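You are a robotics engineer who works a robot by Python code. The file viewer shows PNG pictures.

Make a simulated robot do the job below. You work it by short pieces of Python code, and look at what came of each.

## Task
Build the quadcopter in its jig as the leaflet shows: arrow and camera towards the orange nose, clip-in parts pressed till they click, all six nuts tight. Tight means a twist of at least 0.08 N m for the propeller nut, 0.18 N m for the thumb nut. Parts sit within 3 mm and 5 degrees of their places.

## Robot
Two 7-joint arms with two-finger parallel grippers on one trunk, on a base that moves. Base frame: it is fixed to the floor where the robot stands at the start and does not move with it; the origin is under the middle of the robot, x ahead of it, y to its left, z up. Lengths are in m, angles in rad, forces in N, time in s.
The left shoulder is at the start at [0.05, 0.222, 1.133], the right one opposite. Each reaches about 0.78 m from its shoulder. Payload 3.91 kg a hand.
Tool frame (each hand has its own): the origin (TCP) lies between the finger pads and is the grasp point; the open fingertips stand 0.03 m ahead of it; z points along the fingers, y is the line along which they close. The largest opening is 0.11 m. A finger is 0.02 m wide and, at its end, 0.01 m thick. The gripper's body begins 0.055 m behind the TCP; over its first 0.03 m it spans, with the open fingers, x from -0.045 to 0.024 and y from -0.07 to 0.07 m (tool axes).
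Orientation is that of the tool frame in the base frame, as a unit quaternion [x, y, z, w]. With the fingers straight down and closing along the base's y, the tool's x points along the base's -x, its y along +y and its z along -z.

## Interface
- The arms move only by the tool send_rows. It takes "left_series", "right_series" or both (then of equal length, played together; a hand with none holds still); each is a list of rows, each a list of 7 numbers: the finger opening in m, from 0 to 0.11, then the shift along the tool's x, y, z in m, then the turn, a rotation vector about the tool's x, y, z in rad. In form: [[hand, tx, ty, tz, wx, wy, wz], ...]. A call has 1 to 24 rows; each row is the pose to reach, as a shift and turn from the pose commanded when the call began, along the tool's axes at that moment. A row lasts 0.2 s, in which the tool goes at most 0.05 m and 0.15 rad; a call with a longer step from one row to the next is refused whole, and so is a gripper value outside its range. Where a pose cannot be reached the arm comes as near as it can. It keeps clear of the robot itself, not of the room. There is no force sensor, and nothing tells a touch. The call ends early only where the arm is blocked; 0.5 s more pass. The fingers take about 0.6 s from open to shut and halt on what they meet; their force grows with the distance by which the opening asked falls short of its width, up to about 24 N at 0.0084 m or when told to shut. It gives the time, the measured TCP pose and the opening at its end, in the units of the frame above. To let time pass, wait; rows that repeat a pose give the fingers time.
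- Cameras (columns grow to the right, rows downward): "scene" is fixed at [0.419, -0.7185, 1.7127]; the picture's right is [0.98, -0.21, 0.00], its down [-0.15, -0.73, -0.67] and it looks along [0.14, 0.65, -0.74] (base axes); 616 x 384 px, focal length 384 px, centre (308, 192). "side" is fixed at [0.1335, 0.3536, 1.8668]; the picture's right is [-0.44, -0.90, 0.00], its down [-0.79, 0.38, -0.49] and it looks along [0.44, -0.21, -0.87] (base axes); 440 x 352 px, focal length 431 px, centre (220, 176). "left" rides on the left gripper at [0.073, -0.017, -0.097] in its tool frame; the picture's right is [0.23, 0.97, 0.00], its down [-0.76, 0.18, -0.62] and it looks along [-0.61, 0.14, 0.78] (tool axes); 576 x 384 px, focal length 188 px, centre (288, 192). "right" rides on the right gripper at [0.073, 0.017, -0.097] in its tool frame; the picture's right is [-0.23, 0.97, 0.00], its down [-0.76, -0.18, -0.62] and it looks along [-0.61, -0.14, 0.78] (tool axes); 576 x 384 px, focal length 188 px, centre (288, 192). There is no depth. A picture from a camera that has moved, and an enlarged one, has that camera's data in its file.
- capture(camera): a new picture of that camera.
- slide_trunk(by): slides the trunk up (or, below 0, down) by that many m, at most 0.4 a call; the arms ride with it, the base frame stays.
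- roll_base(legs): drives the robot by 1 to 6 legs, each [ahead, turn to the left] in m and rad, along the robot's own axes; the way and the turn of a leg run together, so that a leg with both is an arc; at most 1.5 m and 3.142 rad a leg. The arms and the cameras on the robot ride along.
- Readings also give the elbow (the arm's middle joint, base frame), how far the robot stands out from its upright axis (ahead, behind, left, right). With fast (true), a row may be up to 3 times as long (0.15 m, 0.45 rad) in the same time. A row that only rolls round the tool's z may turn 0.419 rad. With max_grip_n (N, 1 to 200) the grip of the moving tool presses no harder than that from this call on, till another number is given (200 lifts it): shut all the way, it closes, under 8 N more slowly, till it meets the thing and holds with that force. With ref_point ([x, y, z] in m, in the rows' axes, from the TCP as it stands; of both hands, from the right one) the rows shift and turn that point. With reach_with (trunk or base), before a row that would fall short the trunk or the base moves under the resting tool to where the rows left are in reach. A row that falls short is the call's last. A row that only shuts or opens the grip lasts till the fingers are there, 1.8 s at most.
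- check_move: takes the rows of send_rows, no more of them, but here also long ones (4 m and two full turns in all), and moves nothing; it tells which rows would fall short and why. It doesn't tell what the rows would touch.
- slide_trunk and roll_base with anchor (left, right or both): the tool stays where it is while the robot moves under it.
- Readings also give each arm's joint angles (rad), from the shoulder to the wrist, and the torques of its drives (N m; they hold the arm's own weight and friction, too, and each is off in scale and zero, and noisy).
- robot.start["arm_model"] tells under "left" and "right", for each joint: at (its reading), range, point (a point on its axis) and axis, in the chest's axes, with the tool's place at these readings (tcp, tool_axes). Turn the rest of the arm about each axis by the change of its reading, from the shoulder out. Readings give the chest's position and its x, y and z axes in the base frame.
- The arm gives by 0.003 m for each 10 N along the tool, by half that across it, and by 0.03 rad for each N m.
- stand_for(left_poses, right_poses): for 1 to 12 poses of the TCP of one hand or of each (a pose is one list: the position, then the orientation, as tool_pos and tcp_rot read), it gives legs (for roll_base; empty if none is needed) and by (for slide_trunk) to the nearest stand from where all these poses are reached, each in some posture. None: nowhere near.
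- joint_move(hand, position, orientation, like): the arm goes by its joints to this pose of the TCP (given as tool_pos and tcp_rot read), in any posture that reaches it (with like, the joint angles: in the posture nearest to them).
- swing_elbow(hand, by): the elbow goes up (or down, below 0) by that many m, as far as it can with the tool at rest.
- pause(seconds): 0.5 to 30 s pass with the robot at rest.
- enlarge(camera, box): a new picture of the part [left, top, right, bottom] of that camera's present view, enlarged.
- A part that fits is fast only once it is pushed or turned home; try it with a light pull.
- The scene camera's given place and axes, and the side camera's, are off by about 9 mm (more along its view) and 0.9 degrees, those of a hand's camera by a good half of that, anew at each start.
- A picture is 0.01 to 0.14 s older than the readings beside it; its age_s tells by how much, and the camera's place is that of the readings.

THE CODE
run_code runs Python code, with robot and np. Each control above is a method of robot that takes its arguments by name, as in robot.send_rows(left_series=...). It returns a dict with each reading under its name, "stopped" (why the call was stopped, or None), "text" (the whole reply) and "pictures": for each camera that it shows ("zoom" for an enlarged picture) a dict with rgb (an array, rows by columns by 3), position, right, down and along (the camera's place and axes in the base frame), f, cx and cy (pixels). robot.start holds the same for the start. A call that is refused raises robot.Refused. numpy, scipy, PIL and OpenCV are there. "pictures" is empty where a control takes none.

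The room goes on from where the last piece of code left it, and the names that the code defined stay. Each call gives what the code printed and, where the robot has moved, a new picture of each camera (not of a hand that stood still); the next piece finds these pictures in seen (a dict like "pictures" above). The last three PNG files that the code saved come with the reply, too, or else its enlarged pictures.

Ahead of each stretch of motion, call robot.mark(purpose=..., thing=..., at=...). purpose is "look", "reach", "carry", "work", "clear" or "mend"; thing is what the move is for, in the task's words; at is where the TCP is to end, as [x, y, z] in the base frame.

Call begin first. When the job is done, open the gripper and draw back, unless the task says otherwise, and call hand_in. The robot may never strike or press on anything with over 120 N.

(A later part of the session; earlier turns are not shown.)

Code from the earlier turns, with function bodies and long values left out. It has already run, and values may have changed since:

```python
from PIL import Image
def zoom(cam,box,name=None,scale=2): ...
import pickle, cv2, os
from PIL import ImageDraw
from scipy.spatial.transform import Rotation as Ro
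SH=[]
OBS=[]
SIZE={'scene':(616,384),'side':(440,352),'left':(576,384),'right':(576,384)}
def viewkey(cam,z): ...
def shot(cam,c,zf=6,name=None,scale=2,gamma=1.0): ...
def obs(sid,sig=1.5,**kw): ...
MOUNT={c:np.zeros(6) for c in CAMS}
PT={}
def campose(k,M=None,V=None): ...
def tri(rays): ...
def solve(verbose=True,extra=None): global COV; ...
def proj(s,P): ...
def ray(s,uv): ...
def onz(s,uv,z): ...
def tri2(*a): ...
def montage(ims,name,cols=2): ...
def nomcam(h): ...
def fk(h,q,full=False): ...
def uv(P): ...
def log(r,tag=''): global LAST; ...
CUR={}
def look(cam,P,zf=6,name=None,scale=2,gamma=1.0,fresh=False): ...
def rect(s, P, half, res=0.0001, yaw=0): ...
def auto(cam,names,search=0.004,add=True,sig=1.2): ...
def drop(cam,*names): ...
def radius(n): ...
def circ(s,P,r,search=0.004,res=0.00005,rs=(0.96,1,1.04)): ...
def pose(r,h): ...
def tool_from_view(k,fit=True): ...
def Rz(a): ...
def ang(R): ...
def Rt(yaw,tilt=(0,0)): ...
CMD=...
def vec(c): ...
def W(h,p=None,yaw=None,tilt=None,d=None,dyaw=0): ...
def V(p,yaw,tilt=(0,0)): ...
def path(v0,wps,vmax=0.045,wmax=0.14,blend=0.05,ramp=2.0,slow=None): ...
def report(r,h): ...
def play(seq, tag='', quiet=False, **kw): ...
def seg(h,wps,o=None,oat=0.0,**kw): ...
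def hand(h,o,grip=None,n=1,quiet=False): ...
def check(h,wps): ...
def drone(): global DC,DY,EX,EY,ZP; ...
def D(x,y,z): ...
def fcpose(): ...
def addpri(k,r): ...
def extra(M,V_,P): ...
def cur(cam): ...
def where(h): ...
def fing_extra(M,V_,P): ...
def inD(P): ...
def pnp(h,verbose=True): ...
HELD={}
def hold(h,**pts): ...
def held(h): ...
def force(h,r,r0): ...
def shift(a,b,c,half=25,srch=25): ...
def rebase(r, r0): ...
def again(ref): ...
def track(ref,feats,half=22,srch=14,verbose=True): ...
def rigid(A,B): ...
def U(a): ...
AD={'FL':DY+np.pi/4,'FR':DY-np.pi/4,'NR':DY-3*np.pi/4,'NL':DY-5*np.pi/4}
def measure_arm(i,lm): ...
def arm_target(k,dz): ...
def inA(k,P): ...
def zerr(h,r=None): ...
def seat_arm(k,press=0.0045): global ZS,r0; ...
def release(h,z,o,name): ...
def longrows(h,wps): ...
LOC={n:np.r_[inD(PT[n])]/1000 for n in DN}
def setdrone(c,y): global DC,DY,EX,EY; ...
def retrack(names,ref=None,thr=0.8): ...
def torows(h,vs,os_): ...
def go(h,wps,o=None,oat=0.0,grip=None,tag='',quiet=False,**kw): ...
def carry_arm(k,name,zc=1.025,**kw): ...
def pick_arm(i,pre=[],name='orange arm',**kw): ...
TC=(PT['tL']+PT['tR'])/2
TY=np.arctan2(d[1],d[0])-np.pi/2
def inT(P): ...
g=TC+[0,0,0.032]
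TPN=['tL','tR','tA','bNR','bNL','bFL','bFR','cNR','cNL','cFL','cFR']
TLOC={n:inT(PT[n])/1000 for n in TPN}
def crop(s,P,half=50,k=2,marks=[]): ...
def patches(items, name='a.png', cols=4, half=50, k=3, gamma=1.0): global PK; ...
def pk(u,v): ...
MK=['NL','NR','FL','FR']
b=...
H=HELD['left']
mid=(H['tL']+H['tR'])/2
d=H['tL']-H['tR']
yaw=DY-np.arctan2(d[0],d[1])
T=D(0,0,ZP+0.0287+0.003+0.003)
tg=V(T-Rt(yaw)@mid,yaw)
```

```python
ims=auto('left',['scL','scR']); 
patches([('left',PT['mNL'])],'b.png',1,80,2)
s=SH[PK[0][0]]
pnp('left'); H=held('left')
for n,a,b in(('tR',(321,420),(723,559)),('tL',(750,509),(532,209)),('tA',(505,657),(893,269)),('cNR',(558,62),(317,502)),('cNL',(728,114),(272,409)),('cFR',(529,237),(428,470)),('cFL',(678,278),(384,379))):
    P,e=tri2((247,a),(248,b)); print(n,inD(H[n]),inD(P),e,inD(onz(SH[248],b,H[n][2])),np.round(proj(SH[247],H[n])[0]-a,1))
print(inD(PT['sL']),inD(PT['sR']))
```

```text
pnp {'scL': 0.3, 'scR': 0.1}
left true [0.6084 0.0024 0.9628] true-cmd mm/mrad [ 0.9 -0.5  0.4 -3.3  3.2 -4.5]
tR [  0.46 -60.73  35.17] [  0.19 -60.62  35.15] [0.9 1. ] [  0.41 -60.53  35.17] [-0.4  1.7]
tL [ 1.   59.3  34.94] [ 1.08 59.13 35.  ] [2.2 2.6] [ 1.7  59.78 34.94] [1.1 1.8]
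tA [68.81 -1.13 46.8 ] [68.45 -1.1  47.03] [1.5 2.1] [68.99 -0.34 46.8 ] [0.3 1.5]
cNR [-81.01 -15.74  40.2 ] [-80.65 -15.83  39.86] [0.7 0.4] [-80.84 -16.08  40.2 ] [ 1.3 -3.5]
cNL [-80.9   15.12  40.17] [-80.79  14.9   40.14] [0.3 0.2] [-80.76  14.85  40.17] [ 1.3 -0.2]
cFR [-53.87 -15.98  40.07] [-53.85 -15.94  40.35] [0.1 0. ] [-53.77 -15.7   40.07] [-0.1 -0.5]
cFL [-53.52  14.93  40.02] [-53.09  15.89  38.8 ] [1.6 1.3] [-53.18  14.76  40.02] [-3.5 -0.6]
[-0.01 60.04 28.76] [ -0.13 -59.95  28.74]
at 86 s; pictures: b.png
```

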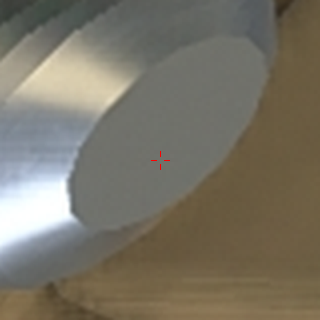

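```python
r0=LAST; z0=CMD['left']['p'][2]
a=W('left',d=-0.00075*EX+0.0007*EY+[0,0,-0.001],dyaw=0.005); b=a.copy(); b[2]=z0-0.009
r=go('left',[a,b],vmax=0.004,blend=0.001,quiet=True); print(zerr('left'))
if zerr('left')<0.0025:
    b[2]=z0-0.0198-0.003; r=go('left',[b],vmax=0.005); force('left',r,r0)
else: report(r,'left')
look('scene',D(0,0,0.915),6,'b.png',gamma=0.75)
```

```text
-5.112965548170756e-06
left t 88.3 cmd [0.6066 0.0035 0.9396] yaw 0.167 open 0.0421 chest z 1.1607 stopped None
   err mm [ 0.3 -1.   2.7] fk [ 0.8 -1.9  3.8] | mrad [-2.2  1.8  1. ] fk [-2.5  1.3  1.1]
   q [1.649, 0.293, -1.768, 1.497, 1.662, -1.401, 1.44] tq [10.74, -1.0, 3.92, -0.79, -0.09, 0.39, -0.04]
   push by hand N [ 0.9 -1.6 -7.7] dtq [-2.85 -0.8  -1.99  0.04 -0.07  0.33  0.12]
shot 253 scene b.png
at 88 s; pictures: scene, left, side, b.png
```

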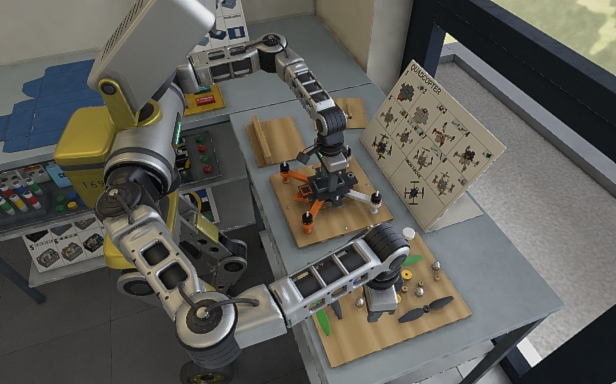

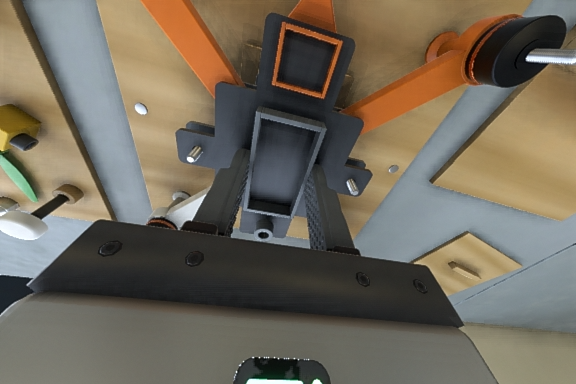

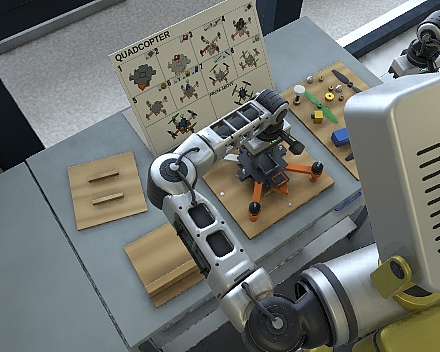

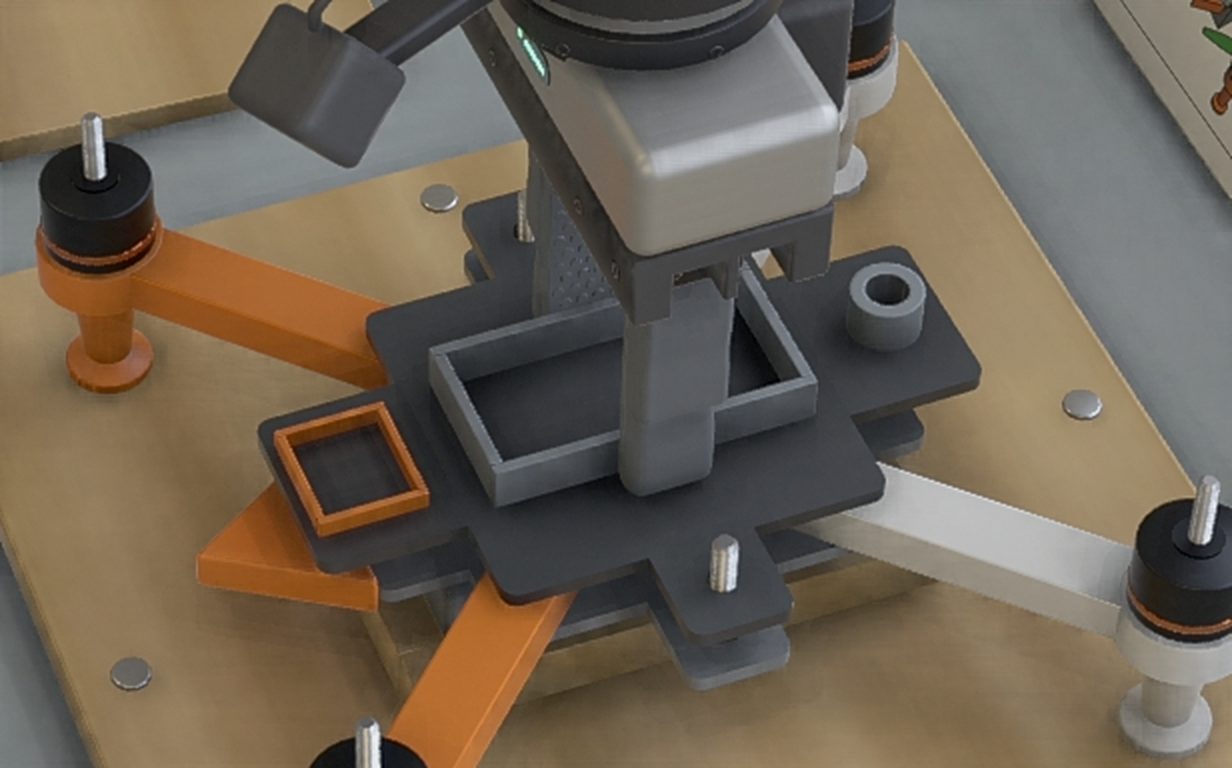

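```python
def vcam(h,v):
    R=Rt(v[5],v[3:5]); pn,Rn=nomcam(h); x=MOUNT[h]; return v[:3]+R@(pn+Rn@x[:3]),R@Rn@Ro.from_rotvec(x[3:]).as_matrix()
def vproj(h,v,P):
    p,R=vcam(h,v); q=(np.atleast_2d(P)-p)@R; return np.c_[q[:,:2]/q[:,2:]*187.7+[288,192],q[:,2]]
pts=np.array([PT['m'+k] for k in MK]+[PT['sL'],PT['sR']])
for v in[V([0.52,0.33,1.04],-0.9,(-0.35,-0.15)),V([0.54,0.32,1.03],-1.2,(-0.55,-0.1)),V([0.54,0.32,1.03],-0.7,(-0.5,-0.1))]:
    print(v,vcam('left',v)[0]); print(np.round(vproj('left',v,pts),2))
a=look('right',PT['T2'],6,None,1,fresh=True); b=look('left',PT['T2']+[-0.02,-0.02,0],6,None,1,fresh=True)
c=shot('side',(154,80),6,None,1); c['im']=c['im'].crop((100,0,340,160)).resize((576,384),Image.LANCZOS)
d=shot('side',(252,34),6,None,1); d['im']=d['im'].crop((200,130,440,290)).resize((576,384),Image.LANCZOS)
montage([a['im'],b['im'],c['im'],d['im']],'a.png'); print(a['id'],b['id'])
```

```text
[ 0.52  0.33  1.04 -0.35 -0.15 -0.9 ] [0.4534 0.4079 1.1005]
[[169.43 171.07   0.3 ]
 [151.19 202.72   0.44]
 [266.46 219.04   0.4 ]
 [227.24 232.95   0.54]
 [220.6  194.03   0.39]
 [201.75 208.05   0.47]]
[ 0.54  0.32  1.03 -0.55 -0.1  -1.2 ] [0.4956 0.4225 1.0711]
[[204.07 168.54   0.33]
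 [205.27 196.28   0.5 ]
 [303.64 203.84   0.38]
 [273.93 217.87   0.56]
 [256.35 183.02   0.4 ]
 [246.43 196.88   0.5 ]]
[ 0.54  0.32  1.03 -0.5  -0.1  -0.7 ] [0.4684 0.3968 1.086 ]
[[162.35 128.03   0.27]
 [139.05 157.16   0.41]
 [254.07 206.45   0.38]
 [211.61 209.27   0.51]
 [213.18 167.85   0.36]
 [191.17 177.04   0.45]]
255 257
at 88 s; pictures: a.png
```

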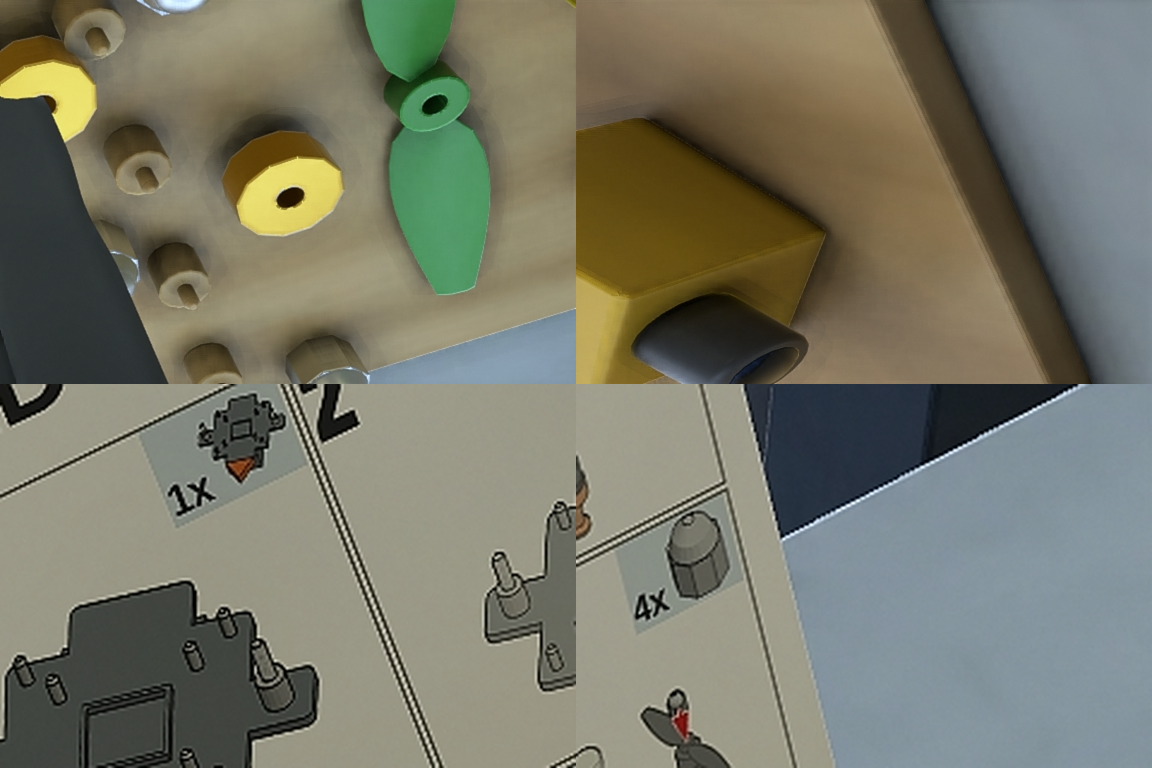

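```python
B0=np.array([0.1424,0.0085,0]); TH0=-0.083; TH1=0.375
def preturn(v,d): return np.r_[Rz(-d)@(v[:3]-B0)+B0,Rz(-d)[:2,:2]@v[3:5],v[5]-d]
for v in[V([0.53,0.33,1.05],-0.9,(-0.65,-0.3)),V([0.53,0.33,1.05],-0.7,(-0.6,-0.35)),V([0.53,0.33,1.07],-0.5,(-0.6,-0.3))]:
    print(v,vcam('left',v)[0]); print(np.round(vproj('left',v,pts),2).T); w=preturn(v,TH1-TH0); print(w); check('left',[W('left',d=[0,0,0.08]),w])
```

```text
[ 0.53  0.33  1.05 -0.65 -0.3  -0.9 ] [0.4567 0.4205 1.0744]
[[182.19 172.26 279.77 244.31 235.32 219.33]
 [117.5  144.69 171.35 178.34 142.44 153.26]
 [  0.3    0.46   0.4    0.56   0.39   0.48]]
[ 0.6322  0.1255  1.05   -0.7157  0.0183 -1.358 ]
every row is in reach
[ 0.53  0.33  1.05 -0.6  -0.35 -0.7 ] [0.4439 0.4068 1.0789]
[[161.29 141.09 260.52 219.7  216.73 195.61]
 [ 96.54 123.85 167.95 170.4  132.13 140.74]
 [  0.27   0.41   0.4    0.54   0.37   0.45]]
[ 0.6322  0.1255  1.05   -0.6929 -0.0486 -1.158 ]
every row is in reach
[ 0.53  0.33  1.07 -0.6  -0.3  -0.5 ] [0.4391 0.3963 1.1088]
[[171.18 135.12 253.47 207.79 216.93 190.19]
 [ 65.34  90.58 160.94 157.36 116.23 121.42]
 [  0.26   0.39   0.4    0.52   0.36   0.44]]
[ 0.6322  0.1255  1.07   -0.6708 -0.0038 -0.958 ]
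every row is in reach
at 88 s; pictures: scene, side
```

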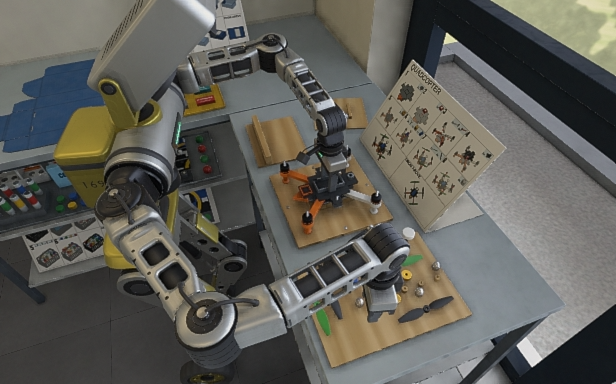

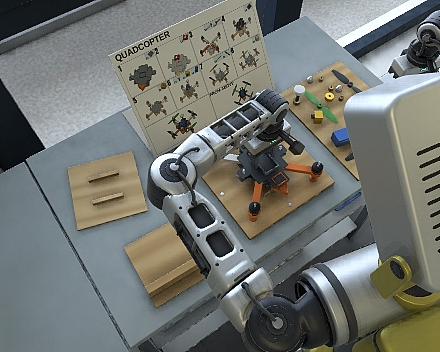

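```python
release('left',z0-0.0195,0.056,'top plate')
w=preturn(V([0.53,0.33,1.07],-0.5,(-0.72,-0.3)),TH1-TH0)
robot.mark(purpose='clear',thing='top plate',at=list(w[:3]))
go('left',[W('left',d=[0,0,0.085]),w],o=0.11,oat=0.5,blend=0.04)
r0=LAST
robot.mark(purpose='reach',thing='thumb nut',at=[0.735,-0.295,0.895])
r=log(robot.roll_base(legs=[[0,TH1-TH0]])); print(r['text']); rebase(r,r0)
for h in CMD: report(r,h)
```

```text
left t 92.0 cmd [0.6322 0.1255 1.07  ] yaw -0.958 open 0.1102 chest z 1.1608 stopped None
   err mm [ 0.5 -0.3 -0.8] fk [ 0.9 -1.2  0.6] | mrad [-2.7  3.9  2.6] fk [-1.8  2.4  1.1]
   q [1.461, 0.929, -1.271, 1.611, 2.119, -1.283, -0.232] tq [11.47, 0.66, 6.26, -0.18, 0.5, 0.37, -0.05]
time_s: 93.9
left_tool_pos: [0.5309, 0.3297, 1.0699]
left_tcp_rot: [0.228, 0.896, -0.306, 0.226]
left_opening: 0.1102
left_joint angles: [1.459, 0.927, -1.271, 1.609, 2.117, -1.283, -0.23]
left_joint torques: [12.29, 0.48, 6.24, -0.07, 0.58, 0.41, -0.11]
left_elbow: [0.2054, 0.5138, 1.1472]
right_tool_pos: [0.7318, -0.1567, 1.0002]
right_tcp_rot: [-0.175, 0.985, 0.0, -0.001]
right_opening: 0.0419
right_joint angles: [1.686, 1.035, -1.637, 1.456, -1.517, 1.613, -2.7]
right_joint torques: [12.08, -1.63, 7.72, -2.22, -0.14, 0.01, 0.14]
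right_elbow: [0.5185, -0.3468, 1.1774]
trunk travel left (down, up): [-0.403, 0.08]
robot x, y, heading: [0.1415, 0.0061, 0.372]
stands out: [0.54, 0.293, 0.517, 0.527]
chest position: [0.1426, 0.0077, 1.1608]
chest axes: [[0.9313, 0.3643, 0.0], [-0.3643, 0.9313, -0.0002], [0.0, 0.0002, 1.0]]
turn 0.455866111350763 shift [[ 0.0006  0.0012 -0.0009]
 [ 0.0001  0.0008  0.0007]
 [ 0.      0.0002  0.    ]]
right t 93.9 cmd [ 0.7317 -0.1568  1.    ] yaw 0.356 open 0.0419 chest z 1.1608 stopped None
   err mm [0.1 0.1 0.2] fk [ 0.3 -1.5  1.4] | mrad [-0.3  2.  -4.6] fk [-2.8  1.4 -4.9]
   q [1.686, 1.035, -1.637, 1.456, -1.517, 1.613, -2.7] tq [12.08, -1.63, 7.72, -2.22, -0.14, 0.01, 0.14]
left t 93.9 cmd [0.5305 0.3297 1.07  ] yaw -0.502 open 0.1102 chest z 1.1608 stopped None
   err mm [ 0.4 -0.  -0.1] fk [ 1.6 -1.3 -0.5] | mrad [-2.3  3.9  3.8] fk [-2.1  2.3  4. ]
   q [1.459, 0.927, -1.271, 1.609, 2.117, -1.283, -0.23] tq [12.29, 0.48, 6.24, -0.07, 0.58, 0.41, -0.11]
at 94 s; pictures: scene, right, left, side
```

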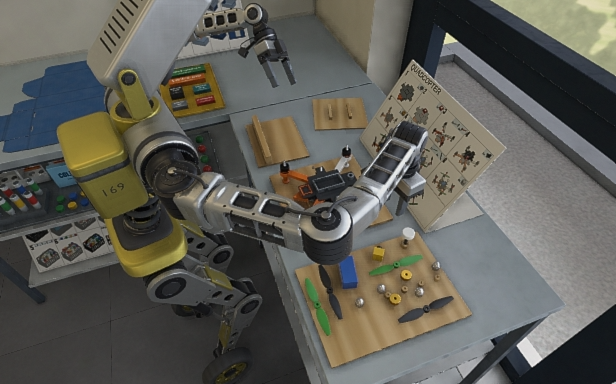

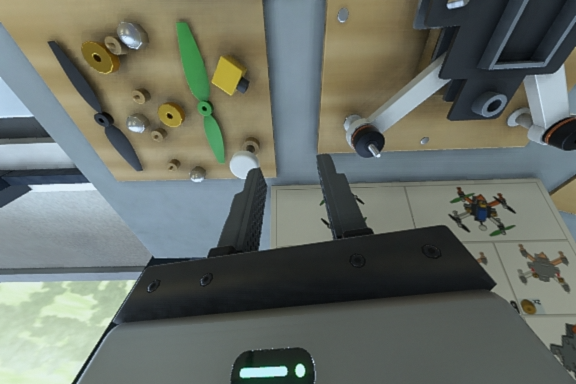

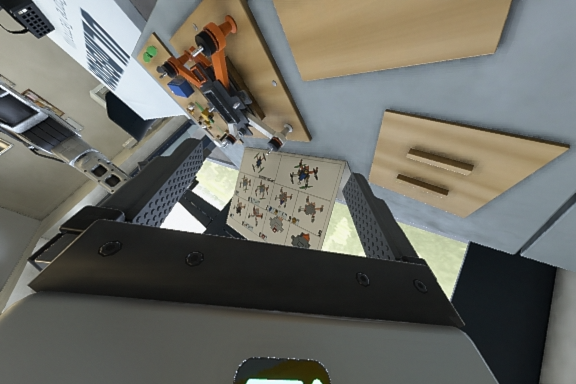

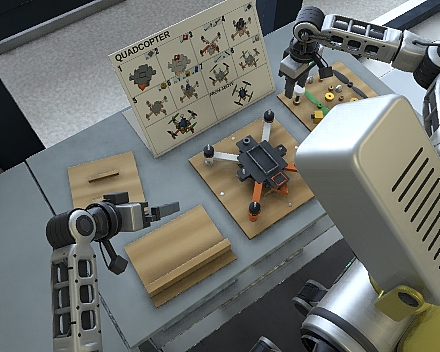

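```python
MOUNT['virt']=np.zeros(6)
def upright(cam,P,halfw=0.04,size=(600,400),name=None,gamma=0.8,zf=None):
    if cam not in CUR: cur(cam)
    p,R=campose(CUR[cam]['view']); P=np.array(P,float); al=P-p; dist=np.linalg.norm(al); al/=dist
    rt=np.cross(al,[0,0,1.]); rt/=np.linalg.norm(rt); Rv=np.stack([rt,np.cross(al,rt),al],1); f=size[0]/2/(halfw/dist)
    cs=np.array([p+Rv@[(u-size[0]/2)/f,(v-size[1]/2)/f,1] for u in(0,size[0]) for v in(0,size[1])]); u=proj(CUR[cam],cs); W_,H_=SIZE[cam]
    z=zf or float(np.clip(min(W_/np.ptp(u[:,0]),H_/np.ptp(u[:,1])),1.01,6))
    s=shot(cam,(u.min(0)+u.max(0))/2,z,None,1,gamma)
    K=np.array([[s['f'],0,s['cx']-.5],[0,s['f'],s['cy']-.5],[0,0,1]]); Kv=np.array([[f,0,size[0]/2-.5],[0,f,size[1]/2-.5],[0,0,1]])
    im=Image.fromarray(cv2.warpPerspective(np.array(s['im']),K@R.T@Rv@np.linalg.inv(Kv),size,flags=cv2.INTER_CUBIC|cv2.WARP_INVERSE_MAP))
    t=dict(id=len(SH),cam=cam,view=s['view'],Rv=R.T@Rv,f=f,cx=size[0]/2,cy=size[1]/2,im=im,scale=1); SH.append(t); s['im']=s['raw']=None
    if name: im.save(name); print('shot',t['id'],cam,name)
    return t
def proj(s,P):
    p,R=campose(s['view']); R=R@s.get('Rv',np.eye(3)); q=(np.atleast_2d(P)-p)@R
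    return np.stack([q[:,0]/q[:,2]*s['f']+s['cx']-.5,q[:,1]/q[:,2]*s['f']+s['cy']-.5],1)
def ray(s,u):
    p,R=campose(s['view']); return p,R@s.get('Rv',np.eye(3))@[(u[0]+.5-s['cx'])/s['f'],(u[1]+.5-s['cy'])/s['f'],1]
def obs(sid,sig=1.5,**kw):
    s=SH[sid]
    for n,(u,v) in kw.items():
        OBS[:]=[o for o in OBS if not(o[0]==s['view'] and o[1]==n)]
        d=s.get('Rv',np.eye(3))@[(u+.5-s['cx'])/s['f'],(v+.5-s['cy'])/s['f'],1]
        OBS.append((s['view'],n,d[0]/d[2],d[1]/d[2],sig/s['f']))
upright('left',D(0,0,0.91),0.165,(1200,600),'a.png')
ims=auto('right',['scR','scF','T1','T2','G2','K2']); pnp('right')
a=upright('right',PT['T2']+[0,0,-0.008],0.025,(500,400)); b=upright('right',PT['T1']+[0,0,-0.008],0.025,(500,400))
montage([a['im'],b['im']],'b.png'); print(a['id'],b['id'])
look('side',D(0,0,0.915),6,'c.png',2.5,0.75)
```

```text
shot 262 left a.png
pnp {'scR': 0.9, 'scF': 1.1, 'T1': 0.9, 'T2': 1.0, 'G2': 0.6, 'K2': 0.8}
right true [ 0.732  -0.1567  1.0011] true-cmd mm/mrad [ 0.3  0.1  1.1 -2.9  1.1 -4.4]
271 273
shot 274 side c.png
at 94 s; pictures: a.png, b.png, c.png
```

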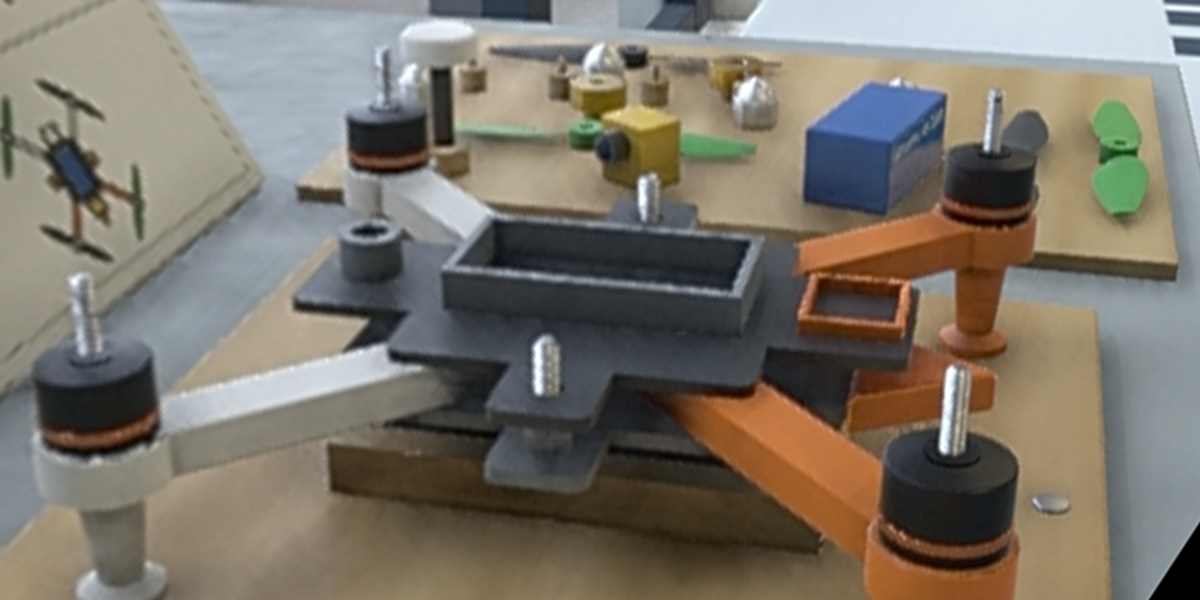

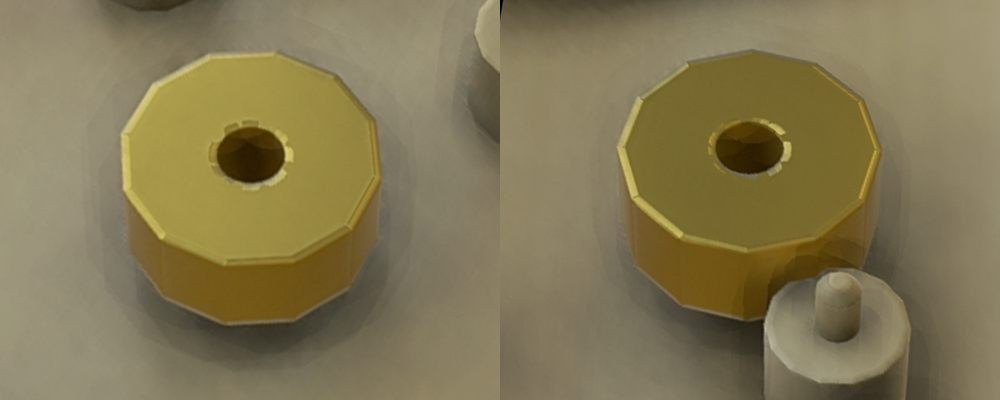

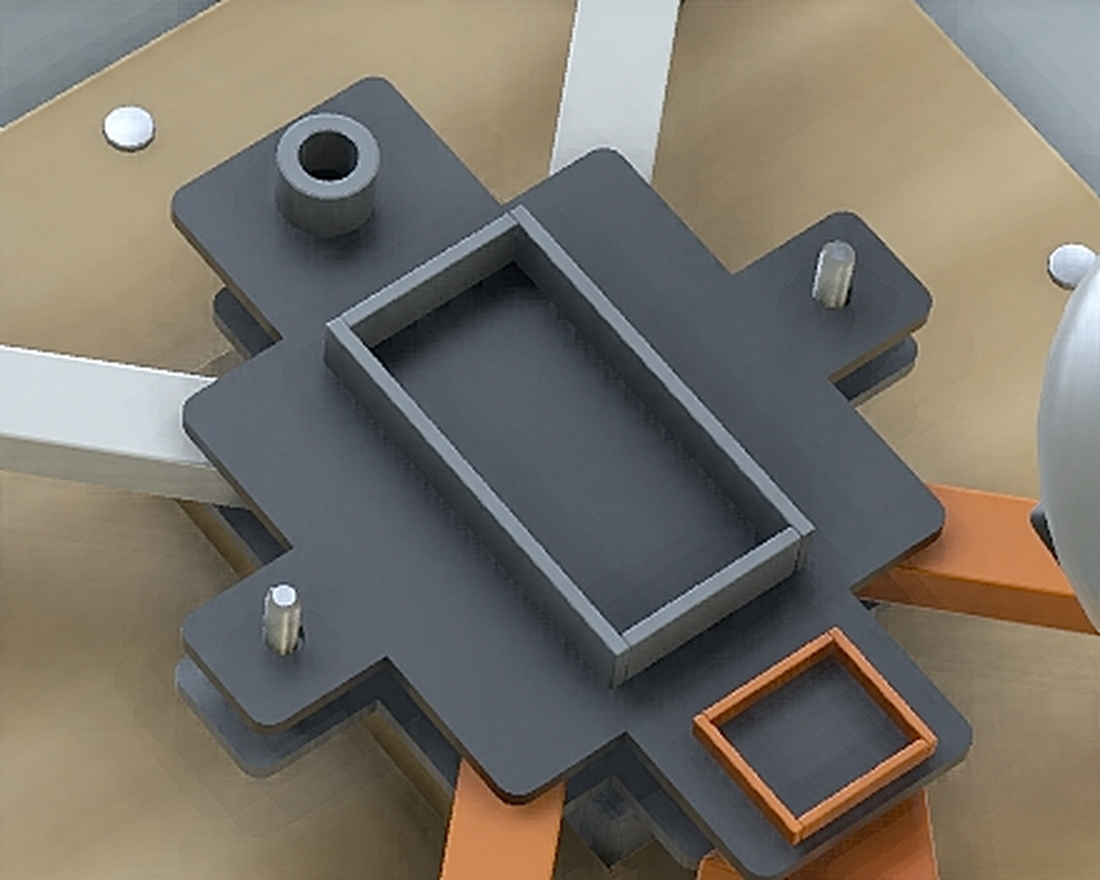

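```python
def polyfit(s,us,z,n):
    P=np.array([onz(s,u,z) for u in us]); A=np.c_[2*P[:,:2],np.ones(len(P))]; x=np.linalg.lstsq(A,(P[:,:2]**2).sum(1),rcond=None)[0]
    c=np.r_[x[:2],z]; d=P-c; a=np.angle(np.exp(1j*n*np.arctan2(d[:,1],d[:,0])).mean())/n
    return c,np.linalg.norm(d,axis=1).mean(),(a+np.pi/n)%(2*np.pi/n)   # centre, corner radius, a flat's normal
zt=PT['T2'][2]-0.0005
T2f=polyfit(SH[271],[(208,52),(277,51),(338,76),(377,121),(381,178),(352,229),(295,259),(224,266),(161,243),(124,196),(121,137),(151,85)],zt,12)
T1f=polyfit(SH[273],[(u-500,v) for u,v in[(752,49),(818,62),(865,99),(883,149),(868,201),(820,239),(750,252),(682,238),(633,198),(617,146),(637,96),(686,61)]],zt,12)
print(T2f,np.degrees(T2f[2]),PT['T2']); print(T1f,np.degrees(T1f[2]),PT['T1'])
p,d=ray(SH[271],(226,324)); q=onz(SH[271],(224,266),zt); t=((q-p)[:2]@d[:2])/(d[:2]@d[:2]); print('body bottom z',(p+t*d)[2])
for n in['g1','g2','g3','g4','G2','K2']: print(n,PT[n])
LN=['scN','scL','g4','g2','batNL','batFL','mNL','mNR','mFL','mFR','sL','sR']
patches([('left',PT[n]) for n in LN],'a.png',6,33,3,0.8)
```

```text
(array([ 0.7346, -0.2947,  0.8747]), np.float64(0.013014958856746297), np.float64(0.12204088945554442)) 6.992427893825327 [ 0.7344 -0.2945  0.8752]
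(array([ 0.6865, -0.3495,  0.8747]), np.float64(0.013055826716783897), np.float64(0.4370751789268679)) 25.042563082434828 [ 0.6865 -0.349   0.8752]
body bottom z 0.8639290384091824
g1 [ 0.6752 -0.3334  0.8755]
g2 [ 0.7195 -0.3269  0.8755]
g3 [ 0.764  -0.3202  0.8755]
g4 [ 0.8086 -0.3135  0.8755]
G2 [ 0.7243 -0.2573  0.8664]
K2 [ 0.7528 -0.3825  0.8664]
at 94 s; pictures: a.png
```

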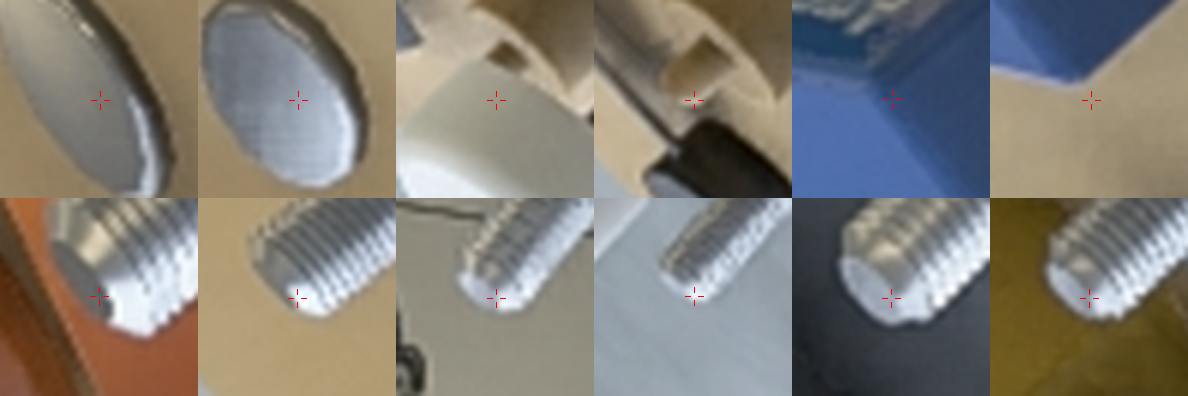

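```python
def obspk(sig=1.5,**kw):
    for n,u in kw.items():
        sid,q=pk(*u); obs(sid,sig,**{n:q})
obspk(scN=(78,98),scL=(279,101),g2=(676,84),batNL=(872,88),batFL=(1078,86),mNL=(82,288),mNR=(279,283),mFL=(480,290),mFR=(676,283),sL=(866,290),sR=(1068,291))
pnp('left'); LV=CUR['left']
for n,u,u2 in(('sL',(283,595),(866,290)),('sR',(837,250),(1068,291))):
    P,e=tri2((274,u),pk(*u2)); print(n,inD(P),e,inD(onz(SH[274],u,PT[n][2])))
A=[];B=[]
for n,u,u2 in(('tA',(327,155),(370,232)),('bFL',(327,323),(441,268)),('bFR',(518,205),(487,215)),('bNL',(617,654),(747,298)),('bNR',(816,530),(767,236)),('cFL',(693,718),(798,315)),('cFR',(834,628),(815,272)),('cNR',(937,741),(912,280)),('cNL',(794,830),(908,323))):
    P,e=tri2((274,u),(262,u2)); print(n,inD(P),e,inD(P)-TLOC[n]*1000)
```

```text
pnp {'scN': 1.8, 'scL': 1.0, 'g2': 1.0, 'batNL': 0.5, 'batFL': 1.1, 'mNL': 0.6, 'mNR': 0.7, 'mFL': 1.1, 'mFR': 0.9, 'sL': 1.4, 'sR': 1.0}
left true [0.5309 0.3305 1.0699] true-cmd mm/mrad [ 0.4  0.8 -0.1 -1.5  2.6  4.2]
sL [-0.26 60.11 29.06] [0.2 0.2] [-0.1  59.99 28.76]
sR [ -0.16 -59.56  29.21] [0.4 0.4] [  0.12 -59.81  28.74]
tA [67.47 -0.01 27.52] [0.8 0.5] [-0.56  0.13 15.44]
bFL [39.44 21.06 27.88] [0.3 0.2] [-1.02  0.01 15.83]
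bFR [ 39.74 -20.97  27.39] [1.7 1.1] [-0.35  0.59 15.33]
bNL [-42.07  20.98  27.94] [5.2 3.4] [-1.46  0.2  15.84]
bNR [-41.66 -21.49  28.18] [0.4 0.2] [-1.2  -0.29 16.09]
cFL [-55.6   15.33  21.64] [0.5 0.4] [-1.25 -0.06 16.91]
cFR [-55.99 -14.92  21.53] [1.5 0.9] [-1.44  0.6  16.81]
cNR [-82.57 -15.32  21.49] [0.2 0.1] [-0.87  0.08 16.78]
cNL [-83.1   15.57  22.79] [3.7 2.4] [-1.37  0.11 18.05]
at 94 s; pictures: none, as the robot has not moved
```

```python
def corr(h,v,e): return np.array(v)-np.array(e)
y=T2f[2]-np.pi/2; g=np.r_[PT['T2'][:2],0.8952]
robot.mark(purpose='reach',thing='thumb nut',at=list(g))
go('right',[V([g[0],g[1],0.99],y),V([g[0],g[1],0.915],y)],o=0.034,oat=0.3,slow=(0.01,0.015),blend=0.04)
ims=auto('right',['T2','G2']); 
look('right',PT['T2'],2.2,'a.png',1.5,0.85)
```

```text
right t 97.6 cmd [ 0.7344 -0.2945  0.915 ] yaw -1.449 open 0.0342 chest z 1.1619 stopped None
   err mm [-0.6 -1.4  1.7] fk [-0.2 -2.   2.1] | mrad [-0.2  2.8 -0.4] fk [-1.2  3.2 -1.4]
   q [1.515, 1.274, -1.682, 1.349, -1.55, 1.41, -1.244] tq [9.86, -0.33, 7.53, -2.0, -0.21, -0.06, 0.15]
shot 290 right a.png
at 98 s; pictures: scene, right, side, a.png
```

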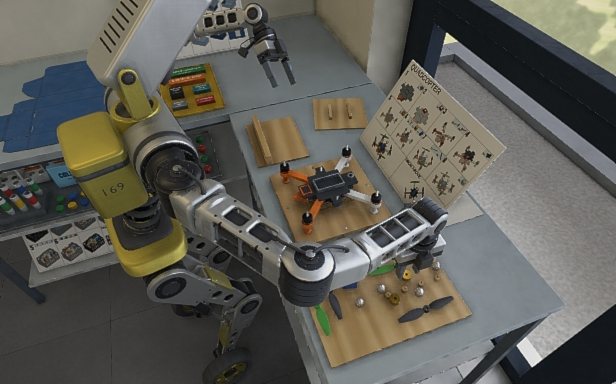

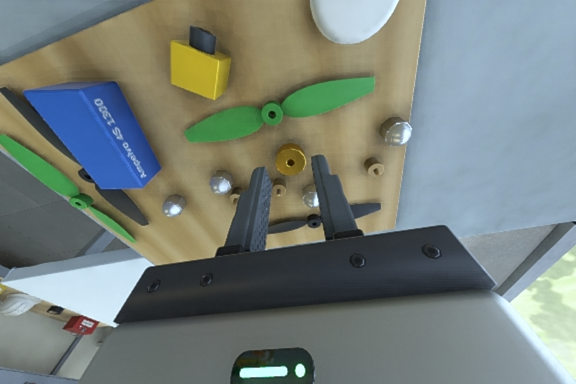

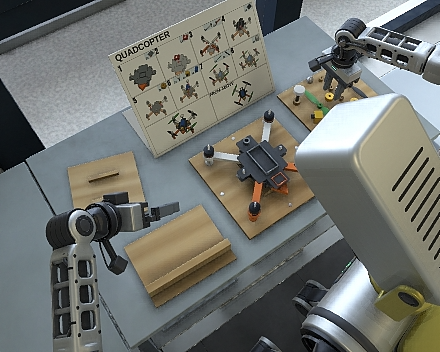

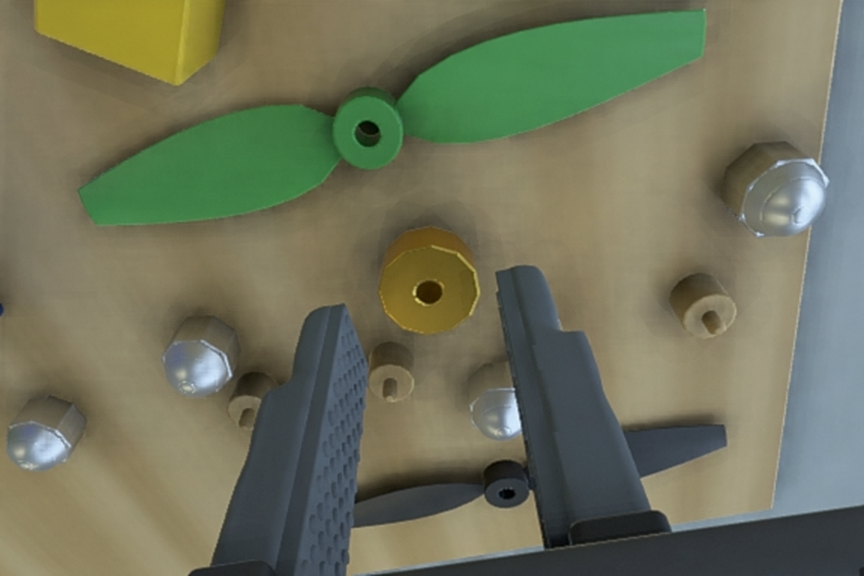

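```python
obs(290,g4=(714,328),g2=(390,396),g1=(246,424),K2=(506,493),sig=2)
e=pnp('right')
v=V(g-np.r_[e[:2],0.0008],y)
a=v.copy(); a[2]=0.909
go('right',[a,v],vmax=0.012,blend=0.003,quiet=True); hand('right',0.0,grip=14,n=2)
ims=auto('right',['G2','K2'])
s=look('right',PT['T2'],2.2,'a.png',1.5,0.85)
```

```text
pnp {'T2': 1.1, 'G2': 0.7, 'g4': 1.3, 'g2': 1.0, 'g1': 1.3, 'K2': 0.1}
right true [ 0.7341 -0.2962  0.9165] true-cmd mm/mrad [-0.4 -1.7  1.5 -0.7  3.5  0.8]
right t 100.0 cmd [ 0.7348 -0.2928  0.8944] yaw -1.449 open 0.0237 chest z 1.1619 stopped None
   err mm [ 0.1 -0.5  0.6] fk [-0.6 -1.2  0.9] | mrad [-1.7  4.1 -0.4] fk [-0.5  4.8 -1.3]
   q [1.468, 1.257, -1.693, 1.333, -1.548, 1.354, -1.243] tq [10.07, 0.19, 7.6, -2.19, -0.14, 0.01, 0.17]
shot 294 right a.png
at 100 s; pictures: scene, right, side, a.png
```

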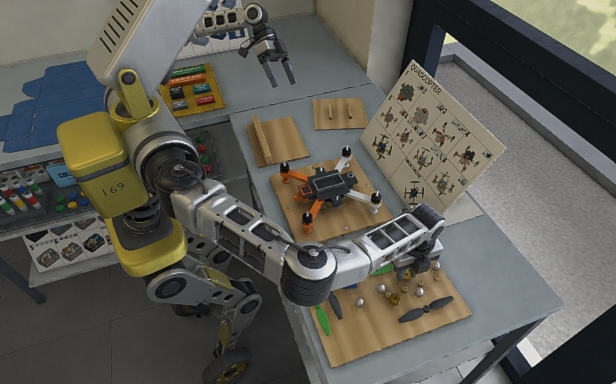

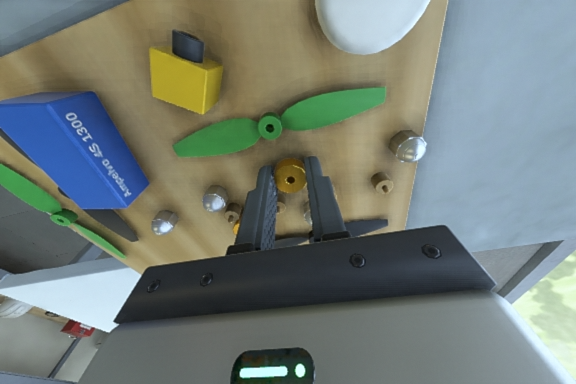

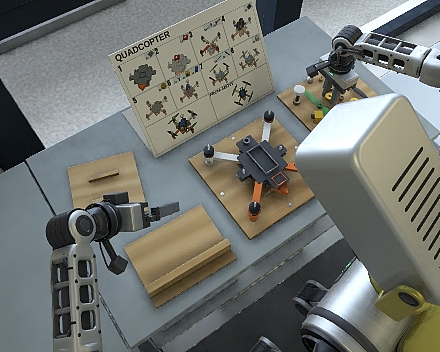

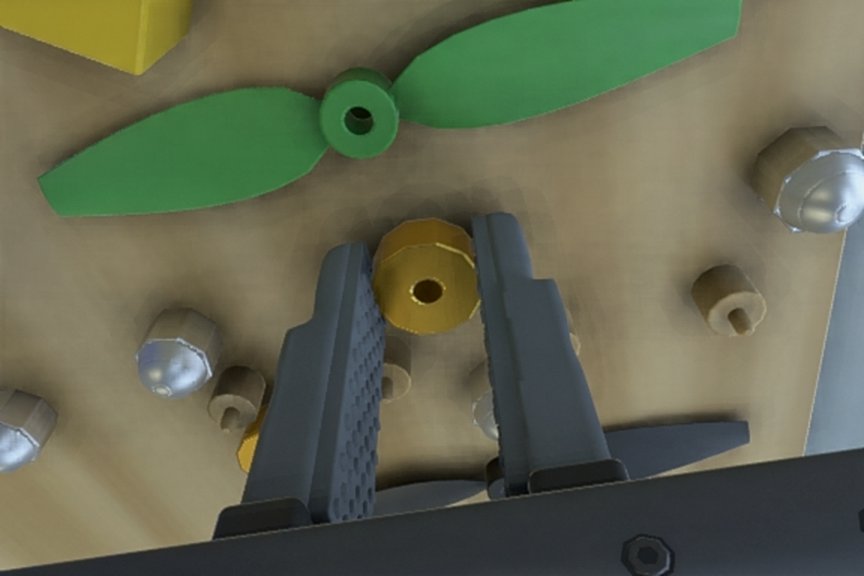

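```python
obs(294,g4=(741,331),g1=(229,426),sig=2); pnp('right')
s=look('right',PT['T2']); Q,rr,im=circ(s,PT['T2'],0.0031); hold('right',n=Q); print(HELD['right'])
NH=0.0175
S=PT['sL'].copy(); yaw=1.2
T=S+[0,0,NH+0.003]; tg=V(T-Rt(yaw)@HELD['right']['n'],yaw); print(tg)
check('right',[W('right',d=[0,0,0.1]),V([tg[0],tg[1],1.005],yaw),tg])
print(robot.check_move(right_series=longrows('right',[W('right',d=[0,0,0.1]),V([tg[0],tg[1],1.005],yaw),tg,V(tg[:3]-[0,0,0.015],yaw-3),V(tg[:3]-[0,0,0.015],yaw-5.8)]))['text'])
```

```text
pnp {'G2': 0.4, 'K2': 0.5, 'g4': 2.8, 'g1': 1.8}
right true [ 0.7344 -0.2938  0.8949] true-cmd mm/mrad [-0.4 -1.   0.5 -1.4  5.6  0.8]
{'n': array([-0.0006, -0.0001,  0.0197])}
[0.598  0.0616 0.9646 0.     0.     1.2   ]
every row is in reach
every row is in reach
at 100 s; pictures: scene, side, 422_zoom.png
```

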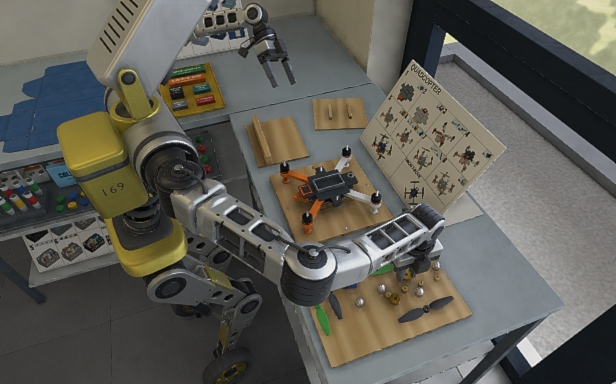

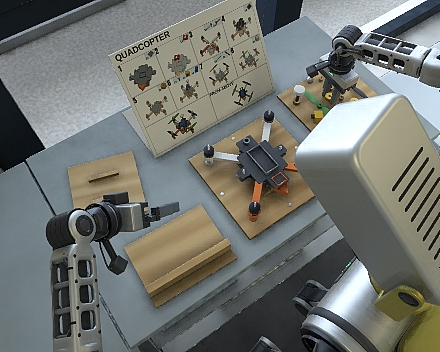

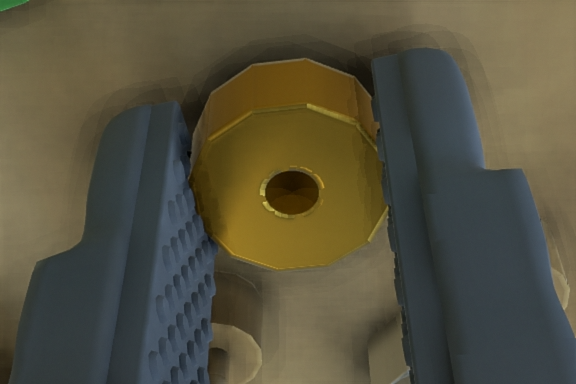

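```python
robot.mark(purpose='carry',thing='thumb nut',at=[tg[0],tg[1],tg[2]-0.004])
r=go('right',[W('right',d=[0,0,0.11]),V([tg[0],tg[1],1.01],yaw),tg],blend=0.04,slow=(0.01,0.012),wmax=0.26)
upright('left',S+[0,0,0.004],0.035,(800,640),'a.png')
look('right',S,1.7,'b.png',2,0.75)
```

```text
right t 103.9 cmd [0.598  0.0616 0.9646] yaw 1.200 open 0.0237 chest z 1.1574 stopped None
   err mm [ 0.7  1.7 -0. ] fk [ 0.4  1.2 -0.8] | mrad [ 0.5  2.8 -9. ] fk [ 0.9  1.6 -8.1]
   q [1.611, 0.588, -1.634, 1.737, -1.543, 1.524, -2.813] tq [13.28, -0.97, 7.98, -2.02, -0.12, 0.08, 0.16]
shot 297 left a.png
shot 299 right b.png
at 104 s; pictures: scene, right, side, a.png, b.png
```

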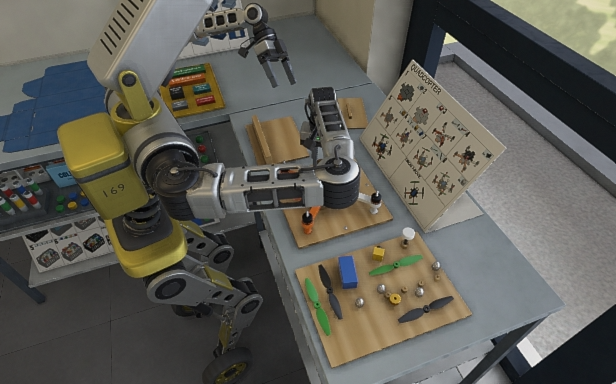

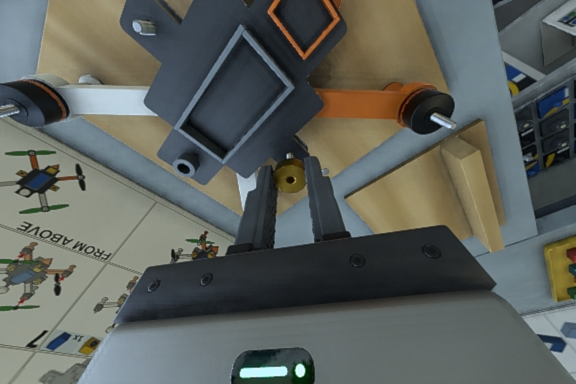

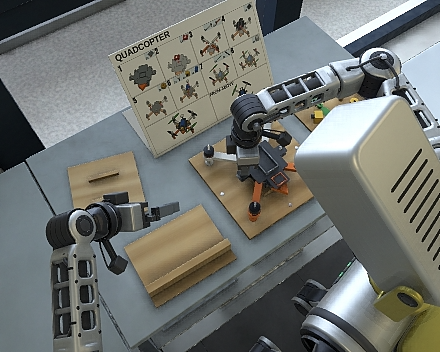

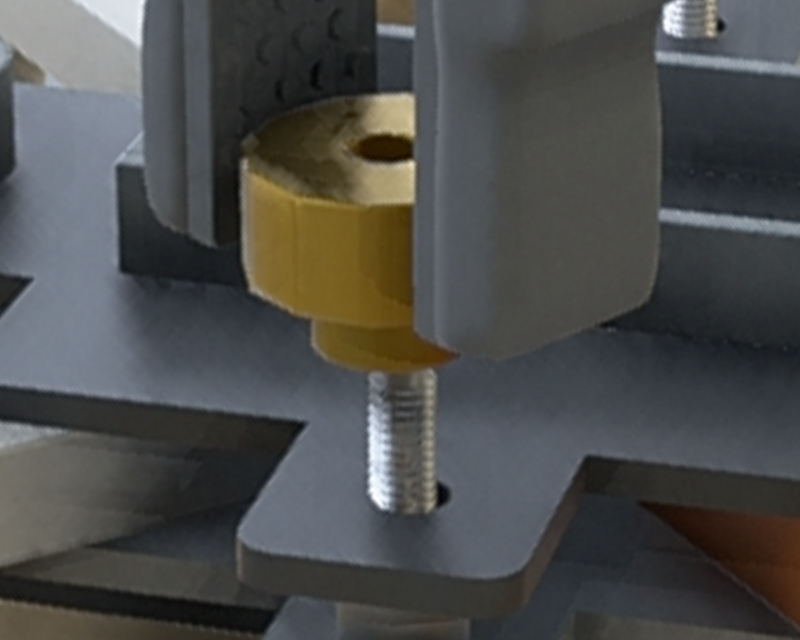

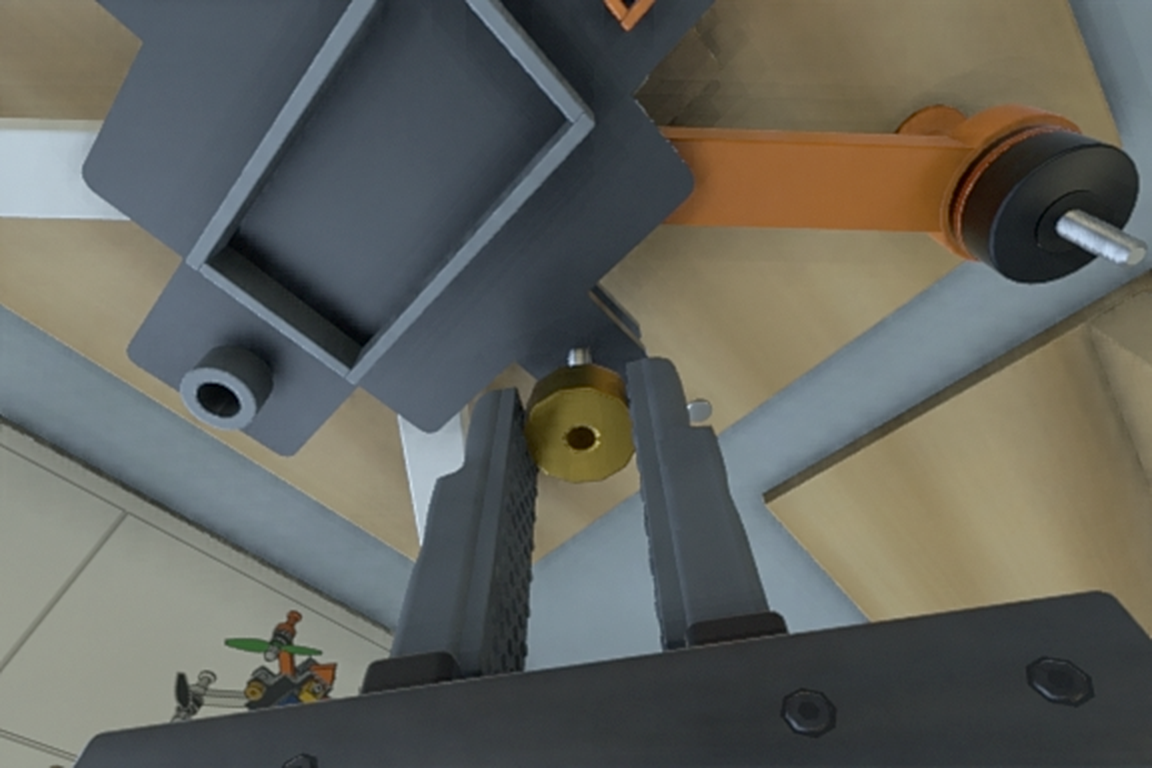

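```python
for n in TPN:
    if n not in('tL','tR'): LOC[n]=TLOC[n]+[-0.0009,0.0001,0.0157-0.007*TLOC[n][0]]
for n in['pNLo','pNLi','pFLo','pFLi','pFRi','pFRo','pNRi','pNRo','aT','aL','aR','aSL','aSR']: LOC.pop(n,None)
for k in MK: LOC['m'+k]=inD(PT['m'+k])/1000
LOC['sL']=np.array([-0.0001,0.06,0.0289]); LOC['sR']=np.array([-0.0001,-0.0598,0.0289]); setdrone(DC,DY)
obs(299,tA=(217,399),bFR=(186,263),bFL=(354,385),bNL=(595,122),cFL=(626,30),mNL=(1137,253),scL=(699,409))
e=pnp('right'); n=held('right')['n']; print(inD(n),proj(SH[299],n),proj(SH[297],n),'stud',proj(SH[297],PT['sL']),proj(SH[297],PT['sL']-[0,0,0.008]))
P,er=tri2((297,(385,147)),(299,(581,437))); print(inD(P),er)
```

```text
drone [0.608  0.0029 0.    ] 9.253967124413213
pnp {'tA': 1.0, 'bFR': 2.4, 'bFL': 0.8, 'bNL': 0.6, 'cFL': 1.3, 'mNL': 0.8, 'scL': 1.2}
right true [0.5988 0.0625 0.9643] true-cmd mm/mrad [ 0.8  0.9 -0.3  1.7  1.9 -9.9]
[ 0.93 60.87 48.95] [[580.9865 438.4572]] [[377.8567 158.1779]] stud [[392.3905 366.8637]] [[392.4896 448.7696]]
[ 0.39 60.21 49.73] [1.1 0.4]
at 104 s; pictures: none, as the robot has not moved
```

```python
print(SH[297]['view'],LV['view'])
LREF={n:(SH[PK[i][0]],PT[n].copy()) for i,n in enumerate(LN)}
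for n in['scN','scL','batNL','mNL','mFL','mNR']:
    ref,P=LREF[n]; b=again(ref); print(n,shift(ref,b,proj(ref,P)[0],30,20))
```

```text
left:0.4381,0.4004,1.1068,0.3533,0.7512,-0.5575,0.7665,-0.5741,-0.2879 left:0.4381,0.4004,1.1066,0.3536,0.7510,-0.5576,0.7662,-0.5745,-0.2879
scN [-0.07 -1.05  0.97]
scL [-0.29 -1.21  0.94]
batNL [-0.65 -1.25  0.97]
mNL [-0.15 -1.56  0.93]
mFL [-0.21 -0.77  0.95]
mNR [-0.4  -1.24  0.96]
at 104 s; pictures: 434_zoom.png, 435_zoom.png, 436_zoom.png
```

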